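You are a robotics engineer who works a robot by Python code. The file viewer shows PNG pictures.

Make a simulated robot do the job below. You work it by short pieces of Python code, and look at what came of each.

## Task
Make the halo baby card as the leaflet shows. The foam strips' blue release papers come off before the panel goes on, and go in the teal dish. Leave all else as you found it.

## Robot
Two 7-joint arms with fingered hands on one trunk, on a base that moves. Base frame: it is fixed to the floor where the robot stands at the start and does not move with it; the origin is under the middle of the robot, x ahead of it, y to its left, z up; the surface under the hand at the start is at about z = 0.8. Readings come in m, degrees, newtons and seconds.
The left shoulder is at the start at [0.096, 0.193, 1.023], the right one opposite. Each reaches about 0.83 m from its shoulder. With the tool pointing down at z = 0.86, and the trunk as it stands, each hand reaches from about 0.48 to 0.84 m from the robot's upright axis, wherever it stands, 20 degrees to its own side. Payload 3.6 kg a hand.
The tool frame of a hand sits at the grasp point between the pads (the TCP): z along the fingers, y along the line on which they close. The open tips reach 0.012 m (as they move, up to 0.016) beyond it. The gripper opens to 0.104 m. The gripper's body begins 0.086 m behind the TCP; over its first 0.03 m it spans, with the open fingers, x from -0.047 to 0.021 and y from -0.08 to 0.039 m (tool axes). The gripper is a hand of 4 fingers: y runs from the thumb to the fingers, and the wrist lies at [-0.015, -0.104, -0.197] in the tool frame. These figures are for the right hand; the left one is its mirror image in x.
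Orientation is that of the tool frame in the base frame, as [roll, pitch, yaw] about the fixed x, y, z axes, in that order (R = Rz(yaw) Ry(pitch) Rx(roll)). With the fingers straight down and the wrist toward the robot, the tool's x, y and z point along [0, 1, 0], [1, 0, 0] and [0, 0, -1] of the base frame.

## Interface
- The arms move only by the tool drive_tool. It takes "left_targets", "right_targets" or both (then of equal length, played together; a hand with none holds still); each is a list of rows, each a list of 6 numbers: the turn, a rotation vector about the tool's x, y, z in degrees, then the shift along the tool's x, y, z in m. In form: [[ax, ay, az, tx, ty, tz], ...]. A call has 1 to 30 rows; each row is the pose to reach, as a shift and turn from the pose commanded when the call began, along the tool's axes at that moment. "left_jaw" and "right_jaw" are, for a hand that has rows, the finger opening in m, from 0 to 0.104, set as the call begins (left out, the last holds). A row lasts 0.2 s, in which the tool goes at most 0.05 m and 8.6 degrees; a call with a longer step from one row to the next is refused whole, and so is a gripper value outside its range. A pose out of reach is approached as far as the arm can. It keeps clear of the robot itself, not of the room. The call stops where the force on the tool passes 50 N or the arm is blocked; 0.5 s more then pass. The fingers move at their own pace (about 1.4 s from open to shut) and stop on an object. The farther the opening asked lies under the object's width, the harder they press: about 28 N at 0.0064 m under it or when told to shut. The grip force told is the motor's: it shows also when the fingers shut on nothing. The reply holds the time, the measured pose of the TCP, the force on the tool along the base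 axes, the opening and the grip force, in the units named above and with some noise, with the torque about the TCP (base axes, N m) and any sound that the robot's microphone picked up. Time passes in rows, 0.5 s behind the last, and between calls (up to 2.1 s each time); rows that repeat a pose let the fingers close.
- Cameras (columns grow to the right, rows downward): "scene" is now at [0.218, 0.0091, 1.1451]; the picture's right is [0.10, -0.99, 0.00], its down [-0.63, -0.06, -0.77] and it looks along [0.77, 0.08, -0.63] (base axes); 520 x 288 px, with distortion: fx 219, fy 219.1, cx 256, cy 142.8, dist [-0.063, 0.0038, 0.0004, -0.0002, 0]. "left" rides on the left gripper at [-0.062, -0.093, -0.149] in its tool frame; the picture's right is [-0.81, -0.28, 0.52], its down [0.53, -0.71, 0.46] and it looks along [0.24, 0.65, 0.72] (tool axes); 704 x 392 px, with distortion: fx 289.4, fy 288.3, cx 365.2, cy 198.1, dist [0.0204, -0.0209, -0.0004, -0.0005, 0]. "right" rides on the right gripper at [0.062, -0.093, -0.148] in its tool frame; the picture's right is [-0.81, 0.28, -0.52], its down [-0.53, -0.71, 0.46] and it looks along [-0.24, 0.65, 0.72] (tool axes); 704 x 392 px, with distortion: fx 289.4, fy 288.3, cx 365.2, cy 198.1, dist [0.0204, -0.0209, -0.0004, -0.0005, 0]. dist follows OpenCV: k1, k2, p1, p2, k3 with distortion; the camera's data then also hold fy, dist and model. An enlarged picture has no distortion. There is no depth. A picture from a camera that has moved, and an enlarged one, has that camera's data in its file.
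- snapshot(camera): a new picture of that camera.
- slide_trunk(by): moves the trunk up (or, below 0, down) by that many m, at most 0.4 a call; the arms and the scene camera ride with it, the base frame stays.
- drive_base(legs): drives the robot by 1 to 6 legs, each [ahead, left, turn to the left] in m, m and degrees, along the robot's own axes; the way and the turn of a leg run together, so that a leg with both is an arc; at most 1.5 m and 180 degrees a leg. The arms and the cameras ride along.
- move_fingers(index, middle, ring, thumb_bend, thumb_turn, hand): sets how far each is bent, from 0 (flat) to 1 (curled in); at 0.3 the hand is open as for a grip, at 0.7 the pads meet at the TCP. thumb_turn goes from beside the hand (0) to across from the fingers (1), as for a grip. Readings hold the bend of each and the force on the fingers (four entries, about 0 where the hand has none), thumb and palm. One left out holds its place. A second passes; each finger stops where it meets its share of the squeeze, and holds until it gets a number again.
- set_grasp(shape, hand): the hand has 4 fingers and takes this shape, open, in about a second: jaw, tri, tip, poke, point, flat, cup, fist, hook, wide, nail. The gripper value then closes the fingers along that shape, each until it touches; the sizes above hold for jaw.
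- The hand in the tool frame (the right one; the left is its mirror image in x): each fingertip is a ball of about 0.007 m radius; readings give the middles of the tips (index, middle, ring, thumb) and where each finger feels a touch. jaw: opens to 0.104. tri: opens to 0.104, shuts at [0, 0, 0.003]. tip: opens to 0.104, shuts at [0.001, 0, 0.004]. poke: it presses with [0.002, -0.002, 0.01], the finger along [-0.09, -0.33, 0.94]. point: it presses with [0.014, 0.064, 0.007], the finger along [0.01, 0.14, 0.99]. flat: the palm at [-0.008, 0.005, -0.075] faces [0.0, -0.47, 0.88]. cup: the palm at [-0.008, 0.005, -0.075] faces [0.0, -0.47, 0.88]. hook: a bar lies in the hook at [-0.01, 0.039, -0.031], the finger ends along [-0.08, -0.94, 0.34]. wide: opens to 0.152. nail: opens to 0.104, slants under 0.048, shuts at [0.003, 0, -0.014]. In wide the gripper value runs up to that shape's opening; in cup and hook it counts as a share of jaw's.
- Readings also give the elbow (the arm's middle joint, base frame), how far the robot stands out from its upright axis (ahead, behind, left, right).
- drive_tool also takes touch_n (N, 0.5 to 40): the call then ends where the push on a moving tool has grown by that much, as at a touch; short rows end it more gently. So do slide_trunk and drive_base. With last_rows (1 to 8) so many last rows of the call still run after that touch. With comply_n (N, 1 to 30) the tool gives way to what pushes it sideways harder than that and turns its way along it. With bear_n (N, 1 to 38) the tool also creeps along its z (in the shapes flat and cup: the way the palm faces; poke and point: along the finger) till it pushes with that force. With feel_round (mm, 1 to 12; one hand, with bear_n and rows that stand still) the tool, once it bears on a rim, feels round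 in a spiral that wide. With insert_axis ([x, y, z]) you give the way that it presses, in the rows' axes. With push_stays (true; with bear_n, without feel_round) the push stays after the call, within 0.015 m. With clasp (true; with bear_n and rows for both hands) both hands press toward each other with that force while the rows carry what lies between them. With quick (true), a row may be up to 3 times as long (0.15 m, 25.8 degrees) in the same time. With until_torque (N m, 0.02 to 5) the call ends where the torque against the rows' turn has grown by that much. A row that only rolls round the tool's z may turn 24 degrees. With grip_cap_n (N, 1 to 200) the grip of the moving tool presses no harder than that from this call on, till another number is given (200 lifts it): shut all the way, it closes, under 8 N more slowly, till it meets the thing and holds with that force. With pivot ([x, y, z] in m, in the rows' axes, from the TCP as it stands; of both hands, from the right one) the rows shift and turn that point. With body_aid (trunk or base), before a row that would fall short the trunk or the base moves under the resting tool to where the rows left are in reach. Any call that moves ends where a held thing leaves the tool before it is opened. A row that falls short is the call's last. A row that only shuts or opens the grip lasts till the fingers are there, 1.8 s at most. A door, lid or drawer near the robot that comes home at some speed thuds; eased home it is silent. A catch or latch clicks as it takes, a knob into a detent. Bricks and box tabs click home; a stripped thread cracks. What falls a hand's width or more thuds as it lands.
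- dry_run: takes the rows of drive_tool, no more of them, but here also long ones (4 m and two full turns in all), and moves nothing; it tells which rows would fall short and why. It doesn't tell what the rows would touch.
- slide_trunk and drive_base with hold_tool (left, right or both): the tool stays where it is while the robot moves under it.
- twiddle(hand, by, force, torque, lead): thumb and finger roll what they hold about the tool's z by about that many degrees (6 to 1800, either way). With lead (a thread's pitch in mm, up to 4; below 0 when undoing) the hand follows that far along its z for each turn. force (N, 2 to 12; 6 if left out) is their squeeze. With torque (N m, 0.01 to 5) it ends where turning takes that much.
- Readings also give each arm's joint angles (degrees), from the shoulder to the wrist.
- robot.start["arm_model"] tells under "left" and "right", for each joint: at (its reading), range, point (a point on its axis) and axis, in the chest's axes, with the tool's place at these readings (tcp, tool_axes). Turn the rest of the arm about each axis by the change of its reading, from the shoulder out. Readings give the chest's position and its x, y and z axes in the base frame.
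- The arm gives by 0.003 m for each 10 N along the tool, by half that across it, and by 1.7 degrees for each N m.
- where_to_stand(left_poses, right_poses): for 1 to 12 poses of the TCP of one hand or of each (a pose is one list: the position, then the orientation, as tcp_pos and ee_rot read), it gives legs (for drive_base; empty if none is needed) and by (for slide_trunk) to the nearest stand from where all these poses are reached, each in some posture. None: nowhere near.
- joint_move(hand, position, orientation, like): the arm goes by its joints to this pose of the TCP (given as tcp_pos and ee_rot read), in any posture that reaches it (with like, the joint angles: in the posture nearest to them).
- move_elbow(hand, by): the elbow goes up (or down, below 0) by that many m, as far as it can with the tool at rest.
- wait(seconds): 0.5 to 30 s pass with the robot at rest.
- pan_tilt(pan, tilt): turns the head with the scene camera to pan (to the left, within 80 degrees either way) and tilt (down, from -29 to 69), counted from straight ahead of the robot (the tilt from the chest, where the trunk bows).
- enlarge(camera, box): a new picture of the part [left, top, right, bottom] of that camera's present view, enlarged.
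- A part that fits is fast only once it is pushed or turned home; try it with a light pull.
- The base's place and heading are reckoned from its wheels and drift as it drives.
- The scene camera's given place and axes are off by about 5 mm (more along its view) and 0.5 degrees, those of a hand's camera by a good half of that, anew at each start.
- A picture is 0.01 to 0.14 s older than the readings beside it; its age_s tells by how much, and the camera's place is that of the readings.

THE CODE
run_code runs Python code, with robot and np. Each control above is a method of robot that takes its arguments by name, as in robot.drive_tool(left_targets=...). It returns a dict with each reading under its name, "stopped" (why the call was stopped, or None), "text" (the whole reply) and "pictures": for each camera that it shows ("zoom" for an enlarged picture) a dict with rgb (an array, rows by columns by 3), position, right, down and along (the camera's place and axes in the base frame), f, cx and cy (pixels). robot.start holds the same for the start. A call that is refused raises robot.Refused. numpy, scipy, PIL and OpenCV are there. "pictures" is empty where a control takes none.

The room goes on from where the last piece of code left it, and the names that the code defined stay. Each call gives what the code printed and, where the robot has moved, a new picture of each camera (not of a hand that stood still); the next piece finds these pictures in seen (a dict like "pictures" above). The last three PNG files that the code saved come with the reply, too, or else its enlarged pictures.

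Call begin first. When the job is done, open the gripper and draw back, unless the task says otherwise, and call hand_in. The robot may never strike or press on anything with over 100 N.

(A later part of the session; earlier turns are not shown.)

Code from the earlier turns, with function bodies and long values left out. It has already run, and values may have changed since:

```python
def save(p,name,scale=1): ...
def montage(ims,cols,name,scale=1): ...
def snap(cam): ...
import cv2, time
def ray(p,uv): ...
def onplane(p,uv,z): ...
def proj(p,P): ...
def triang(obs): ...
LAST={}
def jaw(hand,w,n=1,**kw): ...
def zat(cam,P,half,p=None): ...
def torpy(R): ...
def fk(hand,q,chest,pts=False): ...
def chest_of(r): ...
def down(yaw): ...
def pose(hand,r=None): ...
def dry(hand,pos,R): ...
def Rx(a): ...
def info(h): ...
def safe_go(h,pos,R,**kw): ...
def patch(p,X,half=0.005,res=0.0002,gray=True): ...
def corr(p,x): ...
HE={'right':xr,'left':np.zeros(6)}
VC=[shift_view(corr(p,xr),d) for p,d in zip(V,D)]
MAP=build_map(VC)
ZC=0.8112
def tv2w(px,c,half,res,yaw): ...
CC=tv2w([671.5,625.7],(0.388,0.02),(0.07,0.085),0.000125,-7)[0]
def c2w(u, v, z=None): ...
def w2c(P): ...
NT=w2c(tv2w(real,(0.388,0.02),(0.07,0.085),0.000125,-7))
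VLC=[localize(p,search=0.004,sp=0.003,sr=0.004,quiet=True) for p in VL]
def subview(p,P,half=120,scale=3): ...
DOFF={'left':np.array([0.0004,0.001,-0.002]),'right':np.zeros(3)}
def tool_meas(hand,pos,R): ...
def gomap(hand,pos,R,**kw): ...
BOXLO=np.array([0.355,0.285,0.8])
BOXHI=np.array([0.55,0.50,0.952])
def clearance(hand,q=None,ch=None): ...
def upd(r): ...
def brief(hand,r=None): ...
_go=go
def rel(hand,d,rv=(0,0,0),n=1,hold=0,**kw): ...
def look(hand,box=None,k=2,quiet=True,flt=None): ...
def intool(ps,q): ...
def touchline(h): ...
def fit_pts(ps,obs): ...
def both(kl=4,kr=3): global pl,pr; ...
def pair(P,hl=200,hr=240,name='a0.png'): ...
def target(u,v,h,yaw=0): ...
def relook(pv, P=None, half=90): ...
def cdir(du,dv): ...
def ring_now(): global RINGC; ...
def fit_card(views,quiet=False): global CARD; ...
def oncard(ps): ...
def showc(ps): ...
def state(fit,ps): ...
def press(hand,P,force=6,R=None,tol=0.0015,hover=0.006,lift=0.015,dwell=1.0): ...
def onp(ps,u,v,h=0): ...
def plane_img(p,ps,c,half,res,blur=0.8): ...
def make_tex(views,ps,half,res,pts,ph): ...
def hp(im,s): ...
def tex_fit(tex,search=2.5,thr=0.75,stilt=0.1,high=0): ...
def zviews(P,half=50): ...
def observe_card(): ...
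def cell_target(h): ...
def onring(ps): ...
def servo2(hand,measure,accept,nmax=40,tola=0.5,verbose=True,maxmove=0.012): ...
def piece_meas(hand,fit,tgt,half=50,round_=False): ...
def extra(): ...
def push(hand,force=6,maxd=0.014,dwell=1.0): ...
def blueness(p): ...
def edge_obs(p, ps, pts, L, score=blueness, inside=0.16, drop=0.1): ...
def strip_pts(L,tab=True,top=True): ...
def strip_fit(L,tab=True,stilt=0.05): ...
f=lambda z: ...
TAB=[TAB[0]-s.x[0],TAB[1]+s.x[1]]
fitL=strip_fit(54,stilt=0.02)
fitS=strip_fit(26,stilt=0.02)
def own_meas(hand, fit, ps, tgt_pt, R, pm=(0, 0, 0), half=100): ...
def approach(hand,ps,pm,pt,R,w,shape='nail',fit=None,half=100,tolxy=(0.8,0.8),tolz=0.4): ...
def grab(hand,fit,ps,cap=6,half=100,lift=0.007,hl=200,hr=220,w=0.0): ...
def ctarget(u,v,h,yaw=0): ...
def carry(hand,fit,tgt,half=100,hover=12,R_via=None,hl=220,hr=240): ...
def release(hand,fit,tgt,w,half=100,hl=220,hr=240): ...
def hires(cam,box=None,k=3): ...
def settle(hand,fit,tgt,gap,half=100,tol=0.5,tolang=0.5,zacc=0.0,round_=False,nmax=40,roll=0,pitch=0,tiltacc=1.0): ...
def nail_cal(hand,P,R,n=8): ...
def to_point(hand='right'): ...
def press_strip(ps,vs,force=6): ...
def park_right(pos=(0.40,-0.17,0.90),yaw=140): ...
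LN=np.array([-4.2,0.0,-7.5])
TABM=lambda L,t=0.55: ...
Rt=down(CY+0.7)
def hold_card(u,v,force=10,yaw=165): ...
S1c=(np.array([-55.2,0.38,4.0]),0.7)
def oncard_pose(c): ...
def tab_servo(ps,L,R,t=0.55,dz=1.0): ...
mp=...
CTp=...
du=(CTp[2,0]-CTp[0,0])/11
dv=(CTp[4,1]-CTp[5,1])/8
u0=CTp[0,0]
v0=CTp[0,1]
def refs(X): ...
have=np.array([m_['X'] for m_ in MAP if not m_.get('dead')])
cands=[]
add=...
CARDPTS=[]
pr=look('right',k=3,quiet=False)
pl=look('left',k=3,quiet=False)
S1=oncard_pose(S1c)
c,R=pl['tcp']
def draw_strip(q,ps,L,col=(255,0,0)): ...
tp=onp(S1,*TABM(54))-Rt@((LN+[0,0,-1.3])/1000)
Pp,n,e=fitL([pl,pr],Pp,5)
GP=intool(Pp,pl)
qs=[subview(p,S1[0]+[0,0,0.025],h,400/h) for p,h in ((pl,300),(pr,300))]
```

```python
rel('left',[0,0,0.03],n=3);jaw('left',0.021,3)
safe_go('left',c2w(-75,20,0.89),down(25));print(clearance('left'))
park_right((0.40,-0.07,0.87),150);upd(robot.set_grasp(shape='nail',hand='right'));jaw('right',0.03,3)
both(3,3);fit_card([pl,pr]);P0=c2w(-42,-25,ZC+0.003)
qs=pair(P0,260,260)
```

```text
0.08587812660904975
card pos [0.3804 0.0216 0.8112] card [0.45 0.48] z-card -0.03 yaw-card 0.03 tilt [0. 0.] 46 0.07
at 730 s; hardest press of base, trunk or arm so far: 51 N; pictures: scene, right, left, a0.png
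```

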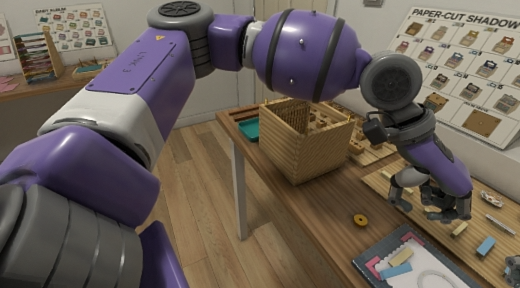

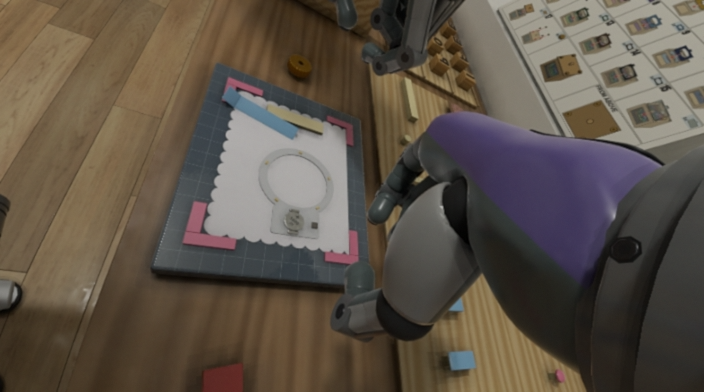

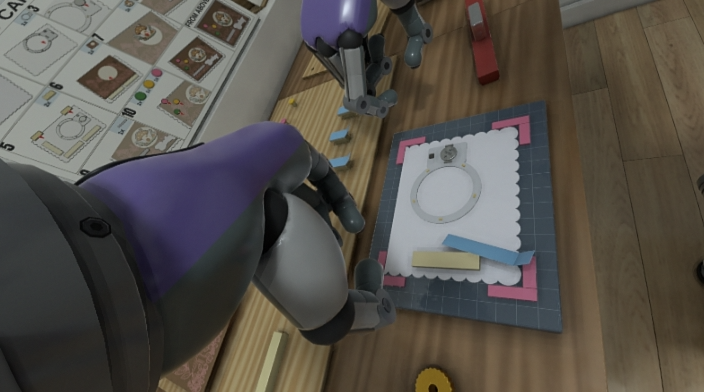

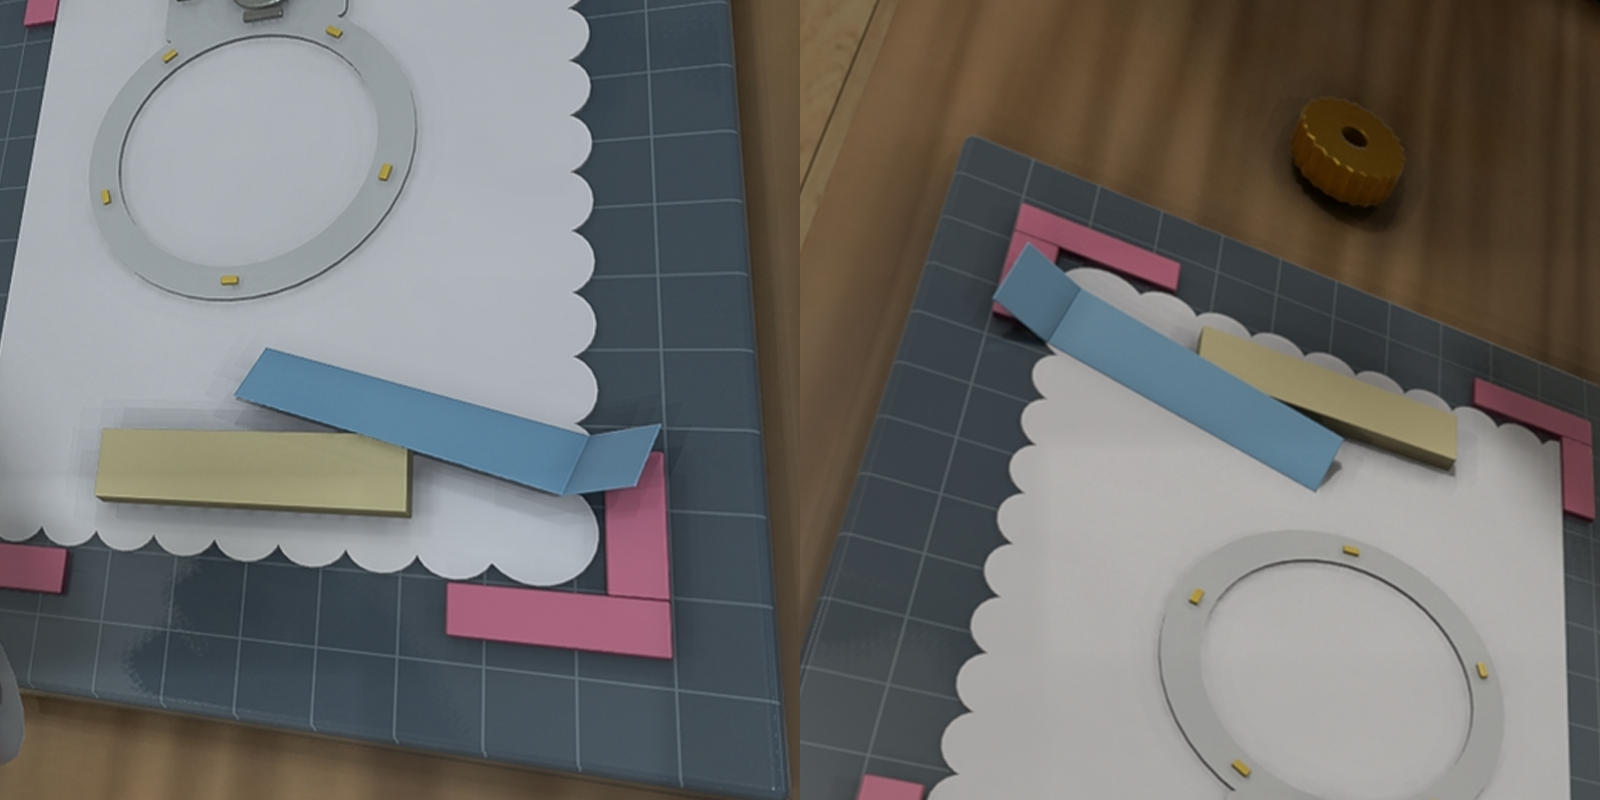

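```python
w_=6.35
corn=[(-w_,27,0),(w_,27,0),(w_,-27,0),(-w_,-27,0),(w_,-27-TAB[0],TAB[1]),(-w_,-27-TAB[0],TAB[1])]
a=[(236,398),(267,349),(589,436),(561,494),(660,425),(637,485)];b=[(543,439),(516,490),(250,344),(281,288),(193,298),(228,244)]
obs=[(qs[0],np.array(m_)/1000,uv) for m_,uv in zip(corn,a)]+[(qs[1],np.array(m_)/1000,uv) for m_,uv in zip(corn,b)]
Pp,e=fit_pts(target(-43,-25,2,-15),obs);print(showc(Pp),e.round(0))
Pp,n,e=strip_fit(54,stilt=0.2)([pl,pr],Pp,1.2);print(showc(Pp),n,e)
for m_ in corn: print(m_,oncard((onp(Pp,*m_),Pp[1]))[0].round(1))
```

```text
on card [-44.84 -25.26   2.49] yaw -15.43 tilt [-24.4  -0.5] [-3. -0. -2.  0. -1. -2. -0. -0.  3.  0.  0.  3.  0.  0. -0.  2. -2. -1.  0.  0. -3.  0. -2. -2.]
on card [-44.82 -25.13   2.65] yaw -15.83 tilt [-23.7  -0.1] 138 0.20748729498773155
(-6.35, 27, 0) [-43.    2.4   5.1]
(6.35, 27, 0) [-31.9  -0.7   0. ]
(6.35, -27, 0) [-46.6 -52.7   0.2]
(-6.35, -27, 0) [-57.8 -49.5   5.3]
(6.35, np.float64(-37.36408566361448), np.float64(6.329417959466929)) [-47.  -63.3   6. ]
(-6.35, np.float64(-37.36408566361448), np.float64(6.329417959466929)) [-58.2 -60.2  11.1]
at 730 s; hardest press of base, trunk or arm so far: 51 N; pictures: none, as the robot has not moved
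```

```python
import inspect
s=hires('scene',None,2);save(s,'a0.png')
pl=look('left',box=[0,0,704,392],k=2);save(pl,'a1.png')
print(s['rgb'].shape,pl['rgb'].shape)
```

```text
(576, 1040, 3) (784, 1408, 3)
at 730 s; hardest press of base, trunk or arm so far: 51 N; pictures: a0.png, a1.png
```

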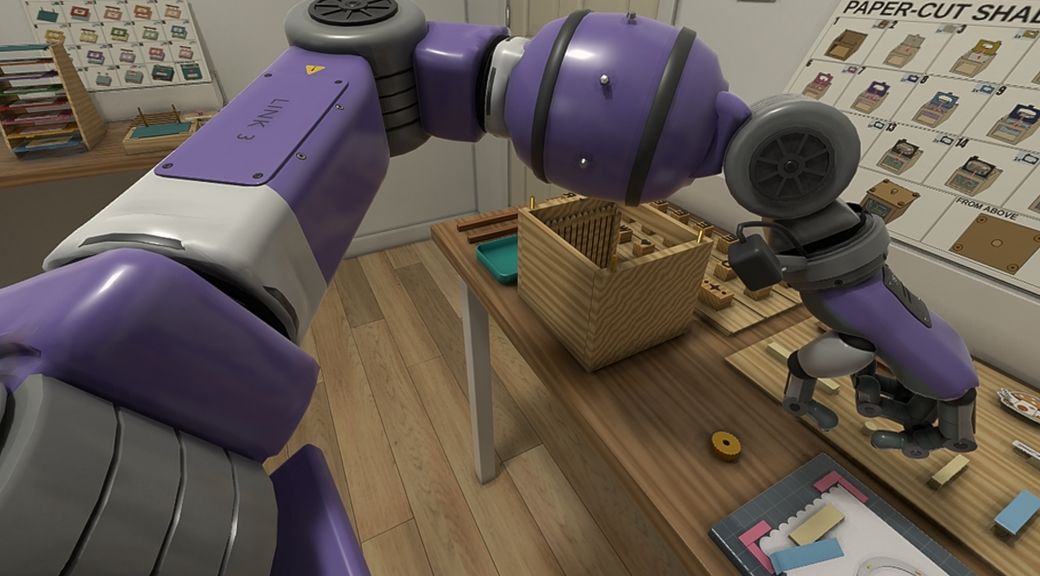

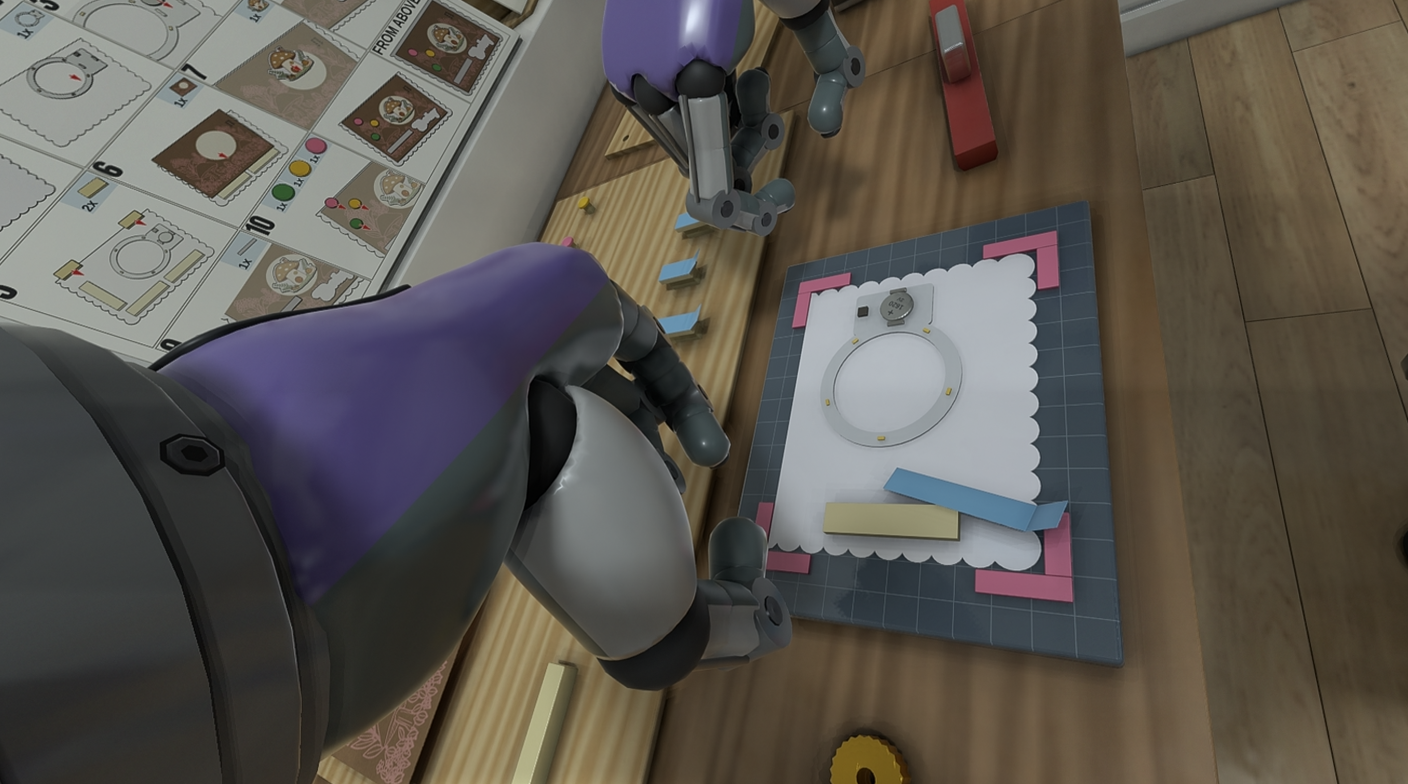

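```python
print(BOXLO,BOXHI)
safe_go('left',[0.42,0.10,1.03],down(60));info('left');print(clearance('left'))
for p,y in (([0.40,0.33,1.03],90),([0.38,0.57,1.03],110),([0.40,0.57,0.86],110)):
    print(dry('left',p,down(y)).split('\n')[0])
```

```text
[0.355 0.285 0.8  ] [0.55  0.5   0.952]
left [153.6, 48.5, -88.0, 112.3, 94.1, -74.0, 37.3] elbow [0.2048, 0.4079, 1.1505] chest [-0.0132, 0.0005, 1.0523]
0.16597464964421516
every row is in reach
every row is in reach
every row is in reach
at 731 s; hardest press of base, trunk or arm so far: 51 N; pictures: scene, left
```

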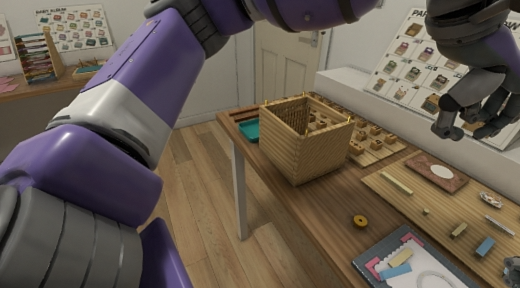

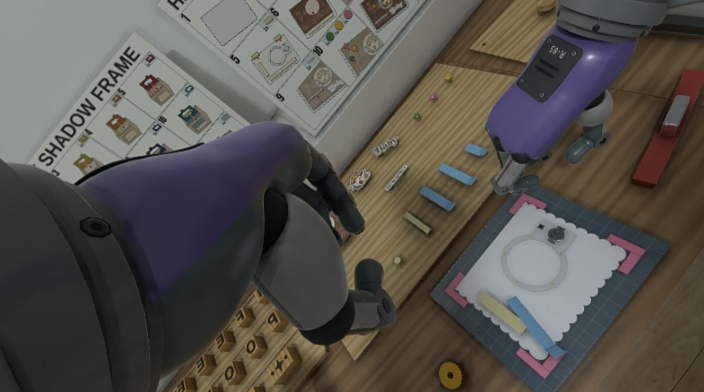

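```python
safe_go('left',[0.40,0.33,1.03],down(90));info('left');d1=hires('left',None,2)
safe_go('left',[0.40,0.60,1.03],down(105));info('left');d2=hires('left',None,2);print(clearance('left'))
save(d2,'a0.png');s=hires('scene',None,2);save(s,'a1.png')
```

```text
left [152.8, 77.4, -82.2, 113.2, 87.5, -88.7, 35.7] elbow [0.0874, 0.4903, 1.0847] chest [-0.0113, -0.0002, 1.048]
left t=735.7 pos=[0.3981, 0.6008, 1.0276] rot=[179.9, 0.1, 105.2] F=[-0.1, -0.3, -0.6] w=0.0212 gf=0.0 ff=[0.0, 0.0, 0.0, 0.1, 0.1, 0.1]
   err [-0.0019  0.0008 -0.0024]
left [145.1, 82.4, -74.5, 70.4, 79.6, -86.2, 0.3] elbow [0.0638, 0.4971, 1.0707] chest [-0.0121, -0.0011, 1.0526]
0.09386985090424015
at 736 s; hardest press of base, trunk or arm so far: 51 N; pictures: scene, left, a0.png, a1.png
```

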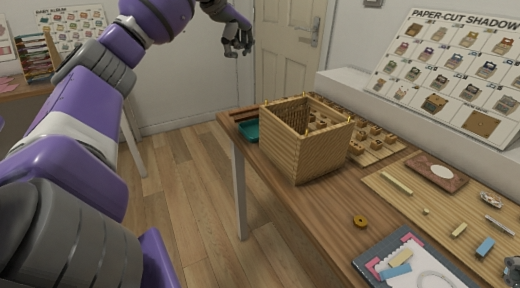

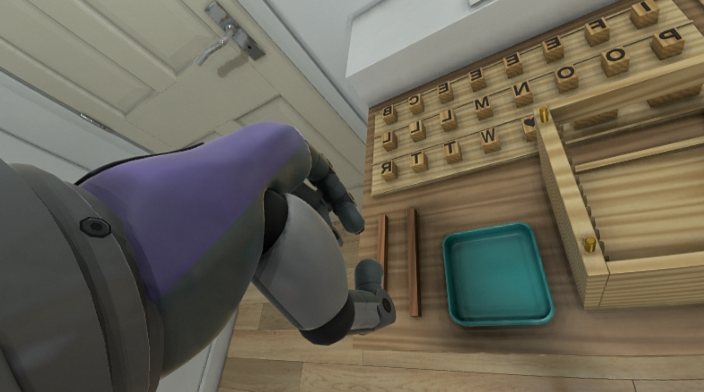

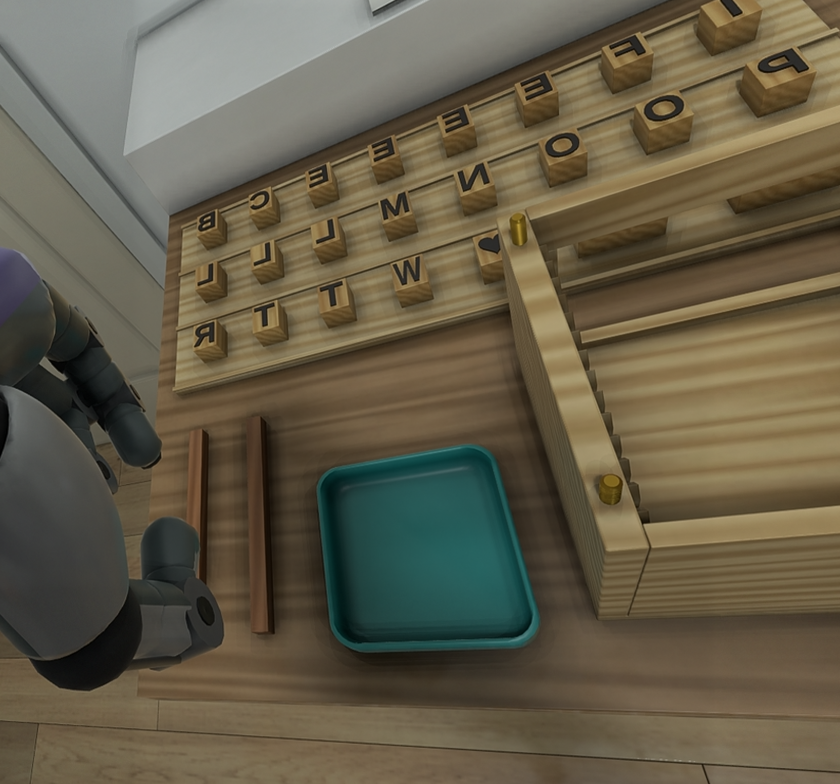

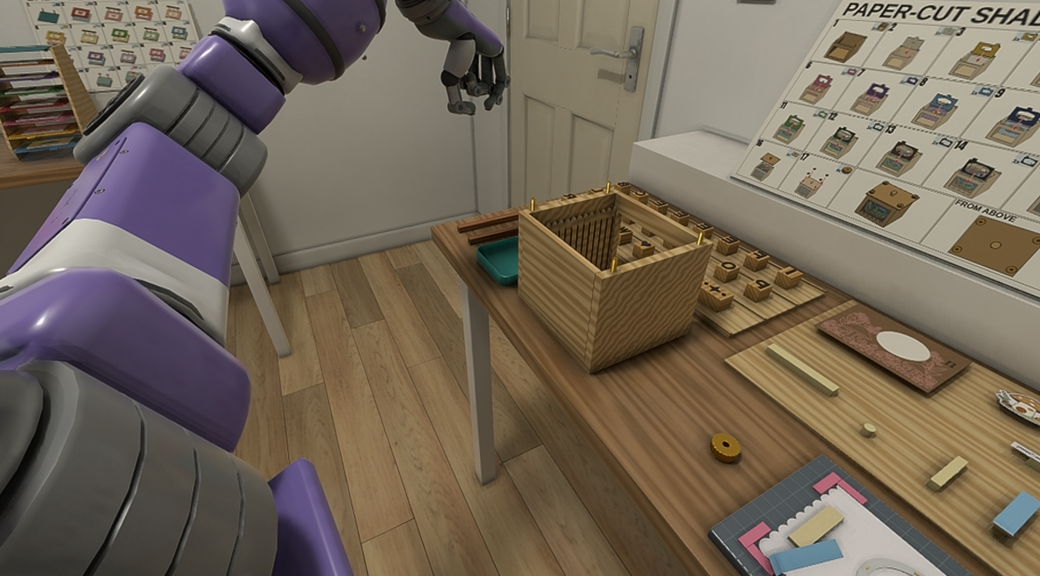

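```python
D2=corr(d2,HE['left'])
for z in (0.815,0.825): print(z,[onplane(D2,np.array(u,float),z).round(3).tolist() for u in [(315,472),(495,440),(543,645),(334,656)]])
print('box base corner',onplane(D2,np.array([600.,617]),0.798),'top',onplane(D2,np.array([606.,552]),0.938),onplane(D2,np.array([497.,207]),0.938))
print(triang([(D2,np.array([610.,482])),(s,np.array([533.,201]))]))
print(triang([(D2,np.array([345.,647])),(s,np.array([477.,249]))]))
print('sticks',onplane(D2,np.array([262.,630]),0.805),onplane(D2,np.array([262.,418]),0.805))
print(CC,DOFF)
```

```text
0.815 [[0.498, 0.607, 0.815], [0.486, 0.499, 0.815], [0.375, 0.515, 0.815], [0.384, 0.619, 0.815]]
0.825 [[0.493, 0.604, 0.825], [0.482, 0.499, 0.825], [0.374, 0.515, 0.825], [0.382, 0.616, 0.825]]
box base corner [0.3863 0.4854 0.798 ] top [0.3839 0.4879 0.938 ] [0.5444 0.4658 0.938 ]
(array([0.404 , 0.4787, 0.9426]), [0.0007456395942967519, 0.0007456395942968291])
(array([0.3906, 0.6106, 0.814 ]), [0.002992631114823047, 0.002992631114823234])
sticks [0.4069 0.6649 0.805 ] [0.5584 0.6403 0.805 ]
[0.38   0.0221] {'left': array([ 0.0004,  0.001 , -0.002 ]), 'right': array([0., 0., 0.])}
at 736 s; hardest press of base, trunk or arm so far: 51 N; pictures: none, as the robot has not moved
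```

```python
DISH=np.array([0.433,0.559,0.80])
safe_go('left',[0.43,0.555,1.02],down(80));info('left')
print(dry('left',[0.433,0.545,0.835],down(80)).split('\n')[0])
_go('left',[0.433,0.548,0.93],down(80),touch_n=4);brief('left');info('left')
s=hires('scene',[180,0,380,200],3);save(s,'a1.png')
_go('left',[0.433,0.548,0.86],down(80),touch_n=4);brief('left');info('left')
print(fk('left',LAST['left_joint angles'],chest_of(LAST),True)[2].round(3))
s=hires('scene',[150,20,350,200],3);save(s,'a0.png')
```

```text
left t=737.1 pos=[0.4321, 0.5538, 1.023] rot=[179.9, -0.2, 80.1] F=[0.3, -0.6, -0.3] w=0.0212 gf=0.0 ff=[0.0, 0.0, 0.0, 0.0, 0.1, 0.1]
   err [ 0.0021 -0.0012  0.003 ]
left [141.5, 76.2, -72.1, 63.0, 92.4, -86.9, -22.3] elbow [0.0976, 0.4866, 1.075] chest [-0.0118, -0.0012, 1.0521]
every row is in reach
left t=741.2 pos=[0.4324, 0.5495, 0.929] rot=[-180.0, 0.3, 80.3] F=[-0.5, -0.3, -0.1] w=0.0212 gf=0.0 ff=[0.1, 0.0, 0.0, 0.1, 0.0, 0.0]
left [127.5, 83.5, -75.0, 73.1, 98.5, -71.4, -21.2] elbow [0.067, 0.4998, 1.051] chest [-0.0118, -0.0011, 1.0521]
left t=744.3 pos=[0.4326, 0.5486, 0.8614] rot=[180.0, -0.3, 79.6] F=[0.4, 0.3, 0.4] w=0.0212 gf=0.0 ff=[0.0, 0.0, 0.0, 0.0, 0.1, 0.1]
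left [118.4, 85.8, -78.4, 76.0, 102.3, -59.3, -23.8] elbow [0.0558, 0.501, 1.0376] chest [-0.0118, -0.0011, 1.0521]
[[0.004 0.124 1.04 ]
 [0.004 0.192 1.04 ]
 [0.01  0.285 1.039]
 [0.055 0.501 1.039]
 [0.14  0.546 1.045]
 [0.333 0.58  1.059]
 [0.365 0.574 1.015]]
at 744 s; hardest press of base, trunk or arm so far: 51 N; pictures: scene, left, a1.png, a0.png
```

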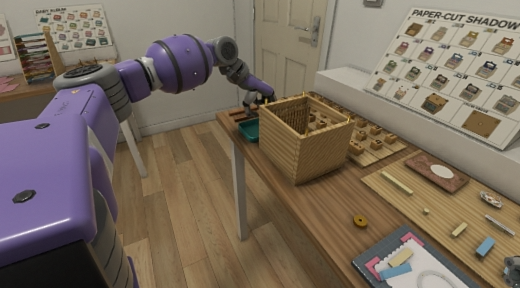

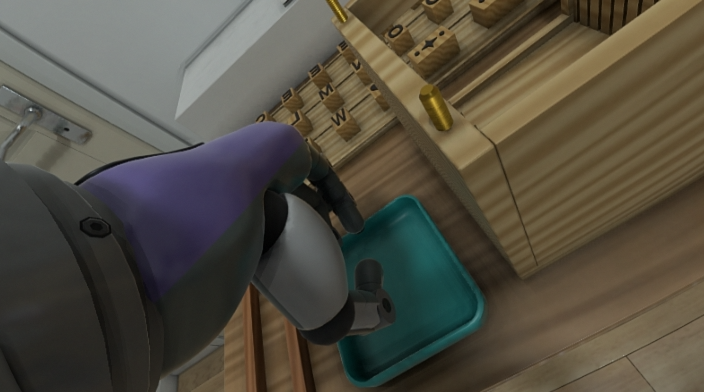

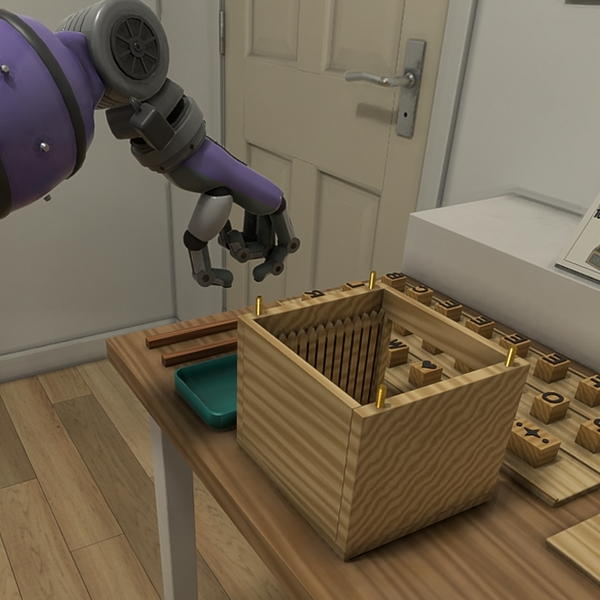

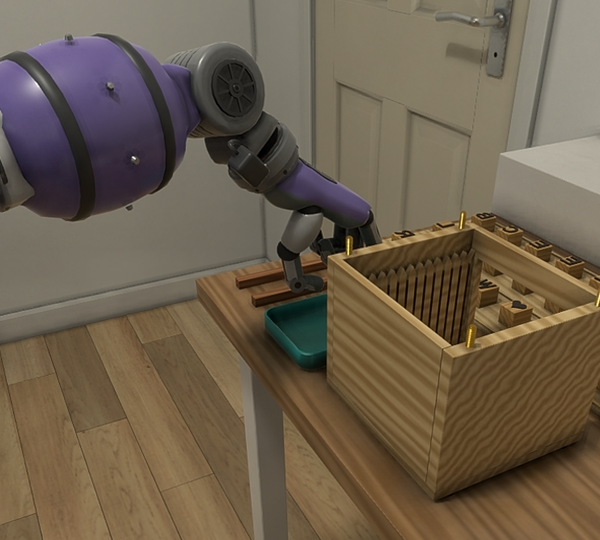

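```python
def from_dish():
    p0,_=pose('left');_go('left',[p0[0],p0[1],1.03],down(80))
    safe_go('left',[0.41,0.33,1.03],down(80));safe_go('left',[0.41,0.10,1.03],down(50))
from_dish()
safe_go('left',c2w(-45,-50,0.90),down(-10));info('left');print(clearance('left'))
safe_go('left',c2w(-45,-55,0.85),down(-15));info('left');print(clearance('left'))
jaw('left',0.011,4)
both(3,4);c,Rq=pl['tcp'];P=c+Rq@LN/1000
montage([relook(pr,P,28),relook(pl,P,50)],2,'a0.png');touchline('left')
save(pr,'a1.png',0.6)
```

```text
left t=750.3 pos=[0.4134, 0.0993, 1.0304] rot=[179.7, 0.2, 49.9] F=[0.0, 0.6, 0.1] w=0.0212 gf=0.1 ff=[0.0, 0.1, 0.1, 0.0, 0.1, 0.0]
   err [ 0.0034 -0.0007  0.0004]
left [107.4, 46.3, -57.5, 116.1, 106.9, -81.3, -32.5] elbow [0.2298, 0.3977, 0.9876] chest [-0.0131, -0.0013, 1.0568]
0.04396397387152119
elbow raised; predicted clearance 0.016 -> 0.042
left t=754.9 pos=[0.3339, 0.0741, 0.8512] rot=[179.9, 0.1, -14.7] F=[-0.2, -0.1, 0.1] w=0.0212 gf=0.1 ff=[0.0, 0.0, 0.0, 0.0, 0.0, 0.0]
   err [0.0027 0.0004 0.0012]
left [124.7, 51.1, -87.7, 115.0, 116.1, -64.5, -46.5] elbow [0.2192, 0.4196, 1.0384] chest [-0.0118, 0.0001, 1.0545]
0.040580370419055045
['left_fingertips: [[-0.003, 0.0127, -0.0132], [0.0087, -0.0044, -0.0467], [0.0252, -0.0069, -0.0552], [-0.0034, -0.0134, -0.0148]]']
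at 757 s; hardest press of base, trunk or arm so far: 51 N; pictures: scene, left, a0.png, a1.png
```

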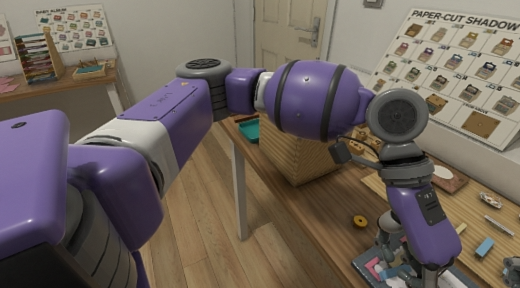

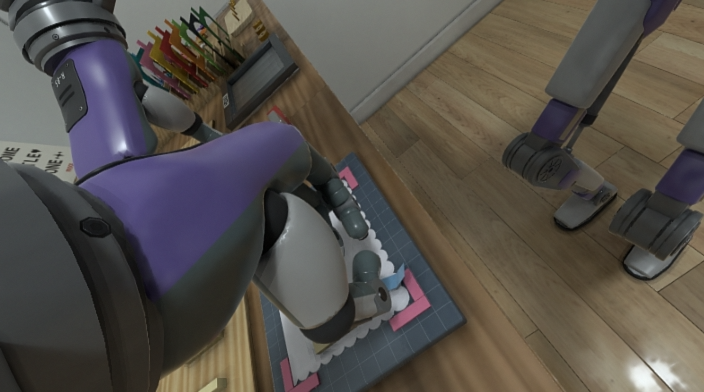

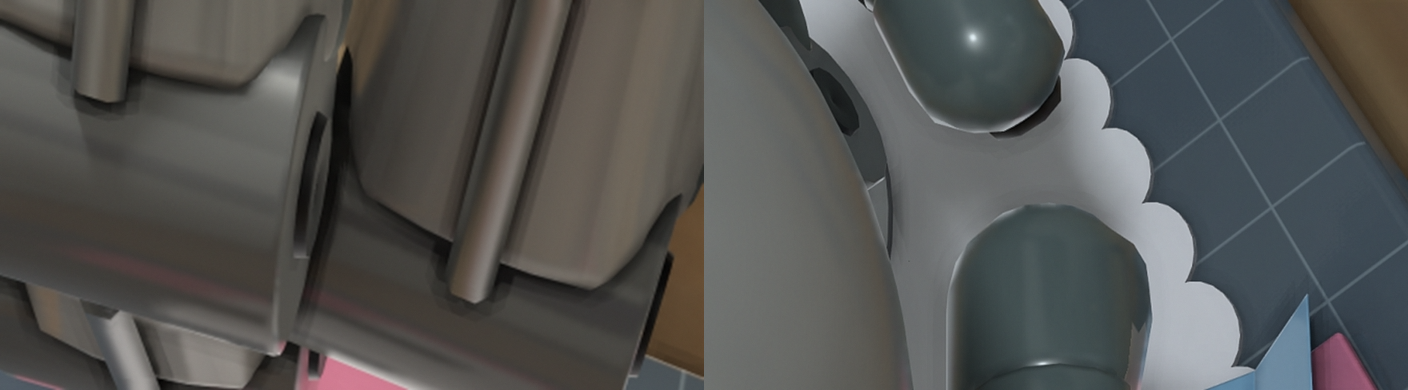

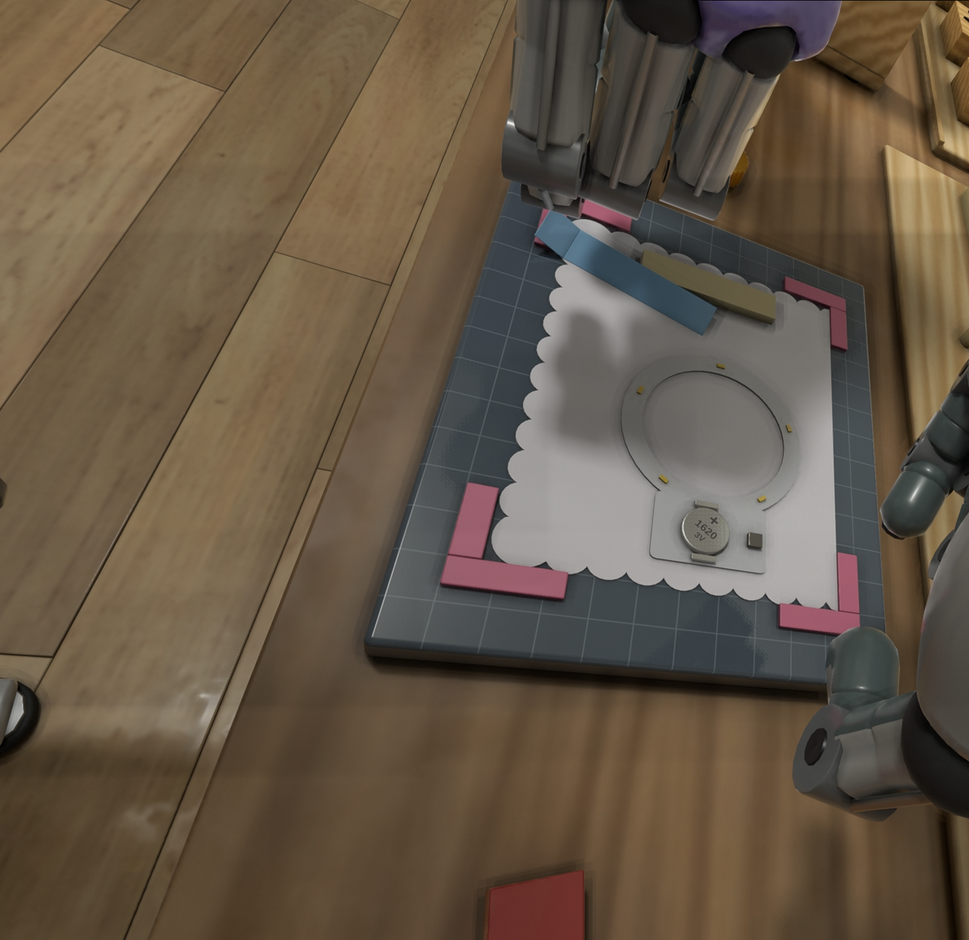

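```python
b=snap('right');o=np.array(b['position']);print(o)
for uv in [(20,20),(150,20),(350,20),(500,20),(680,20),(20,150),(680,150)]:
    v=ray(b,np.array(uv,float))[0];print(uv,v.round(2),'az',round(np.degrees(np.arctan2(v[1],v[0]))),'el',round(np.degrees(np.arcsin(v[2]))))
```

```text
[ 0.3    -0.12    1.0165]
(20, 20) [-0.34  0.7  -0.62] az 116 el -39
(150, 20) [-0.11  0.8  -0.6 ] az 98 el -37
(350, 20) [ 0.36  0.84 -0.4 ] az 67 el -24
(500, 20) [ 0.68  0.72 -0.16] az 47 el -9
(680, 20) [0.86 0.5  0.09] az 30 el 5
(20, 150) [-0.32  0.5  -0.81] az 123 el -54
(680, 150) [ 0.96  0.27 -0.05] az 16 el -3
at 757 s; hardest press of base, trunk or arm so far: 51 N; pictures: none, as the robot has not moved
```

```python
safe_go('left',[0.38,0.10,0.97],down(15))
safe_go('right',[0.40,-0.14,0.87],down(165))
b=snap('right');o=np.array(b['position']);az=np.radians(58)
P=o+np.array([np.cos(az),np.sin(az),-0.12])*0.21;print(P,proj(b,P))
safe_go('left',P+[0,0,-0.01],down(58));info('left')
ims=[]
for w in (0.011,0.004,0.0):
    jaw('left',w,5,grip_cap_n=3);touchline('left')
    c,Rq=pose('left');z=zat('right',c+Rq@LN/1000+[0,0,0.004],45);ims.append(z)
montage(ims,1,'a0.png')
```

```text
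[ 0.4259 -0.0352  0.9927] [529.9913  22.0415]
left t=761.2 pos=[0.4293, -0.0352, 0.983] rot=[179.7, -0.2, 58.1] F=[0.5, 0.4, 0.0] w=0.011 gf=0.0 ff=[0.1, 0.0, 0.0, 0.0, 0.1, 0.1]
   err [0.0034 0.     0.0003]
left [151.1, 27.5, -94.5, 107.8, 84.2, -66.1, 53.7] elbow [0.2656, 0.3099, 1.1656] chest [-0.013, -0.0, 1.0555]
['left_fingertips: [[-0.003, 0.0127, -0.0132], [0.0087, -0.0044, -0.0467], [0.0252, -0.0069, -0.0552], [-0.0034, -0.0134, -0.0148]]']
['left_fingertips: [[-0.0043, 0.01, -0.0142], [0.0087, -0.0044, -0.0467], [0.0252, -0.0069, -0.0552], [-0.0031, -0.0102, -0.0153]]']
['left_fingertips: [[-0.0054, 0.0045, -0.0142], [0.0081, -0.0039, -0.0527], [0.0255, -0.0055, -0.0601], [-0.002, -0.007, -0.0148]]']
at 766 s; hardest press of base, trunk or arm so far: 51 N; pictures: scene, right, left, a0.png
```

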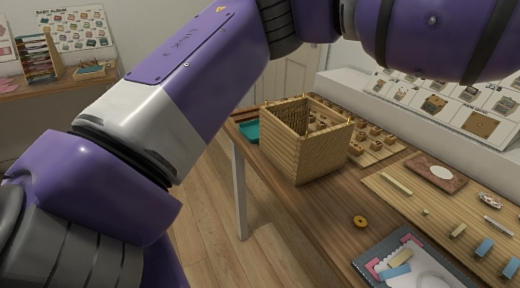

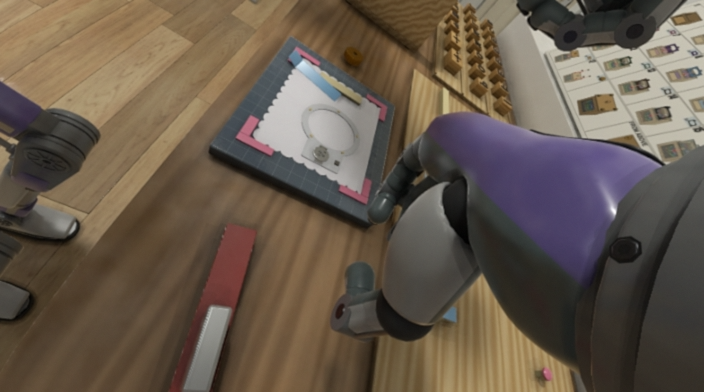

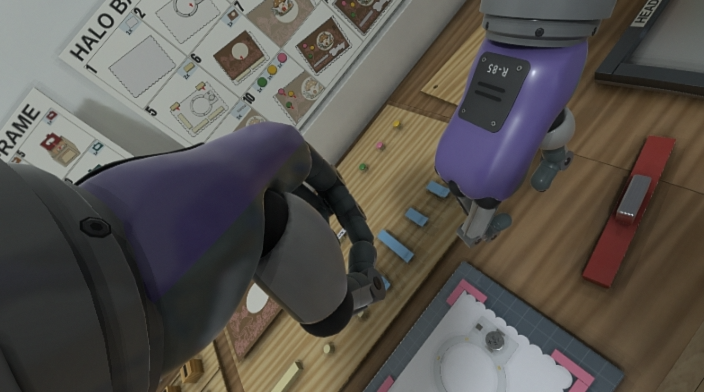

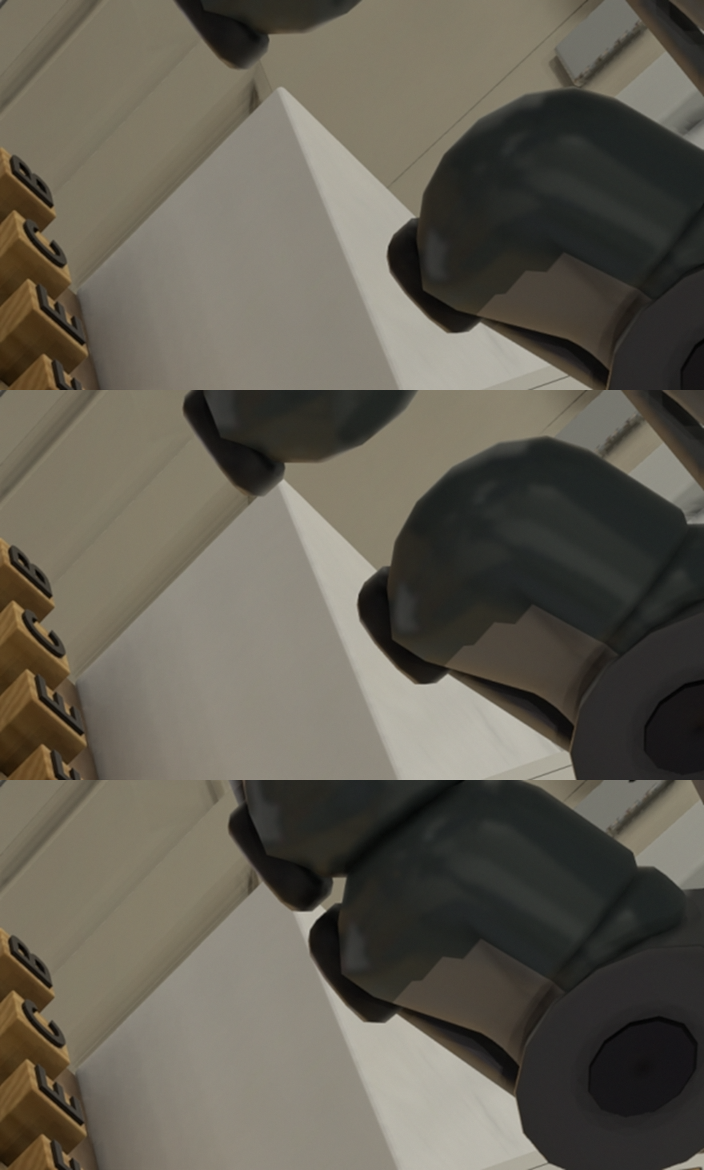

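```python
jaw('left',0.016,4)
safe_go('left',[0.38,0.09,0.97],down(15))
safe_go('right',[0.385,-0.075,0.865],down(150))
Rl=down(-22)@Rx(8)
safe_go('left',c2w(-52,-58,0.90),down(-10));print(clearance('left'))
tp=onp(Pp,*TABM(54,0.68))-Rl@((LN+[0,0,-4.6])/1000)
gomap('left',tp+[0,0,0.03],Rl);info('left');print(clearance('left'))
both(3,3);fit_card([pl,pr])
p2,n,e=fitS if False else strip_fit(54,True,0.3)(zviews(Pp[0],90),Pp);print(showc(Pp));print(showc(p2),n,e)
qs=[subview(p,onp(Pp,0,-20),h,400/h) for p,h in ((pl,200),(pr,160))]
for q in qs: draw_strip(q,Pp,54)
montage(qs,2,'a0.png')
```

```text
left t=771.6 pos=[0.3323, 0.0787, 0.9007] rot=[180.0, 0.2, -9.8] F=[0.8, -0.2, -0.8] w=0.0166 gf=0.1 ff=[0.1, 0.0, 0.1, 0.0, 0.1, 0.0]
   err [ 0.0032 -0.0023  0.0007]
0.0792346555778386
left [127.4, 46.5, -90.4, 114.4, 112.6, -70.0, -48.0] elbow [0.2406, 0.3991, 1.0457] chest [-0.0112, -0.0004, 1.052]
0.04529960324647114
localize: only 3 matches
card pos [0.3804 0.0217 0.8109] card [0.29 0.5 ] z-card -0.26 yaw-card 0.07 tilt [-0.1  0.1] 19 0.16
on card [-44.69 -25.12   2.8 ] yaw -15.86 tilt [-23.7  -0.1]
on card [-45.17 -25.04   2.33] yaw -15.54 tilt [-25.8  -0.3] 63 0.22261902562392638
at 773 s; hardest press of base, trunk or arm so far: 51 N; pictures: scene, right, left, a0.png
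```

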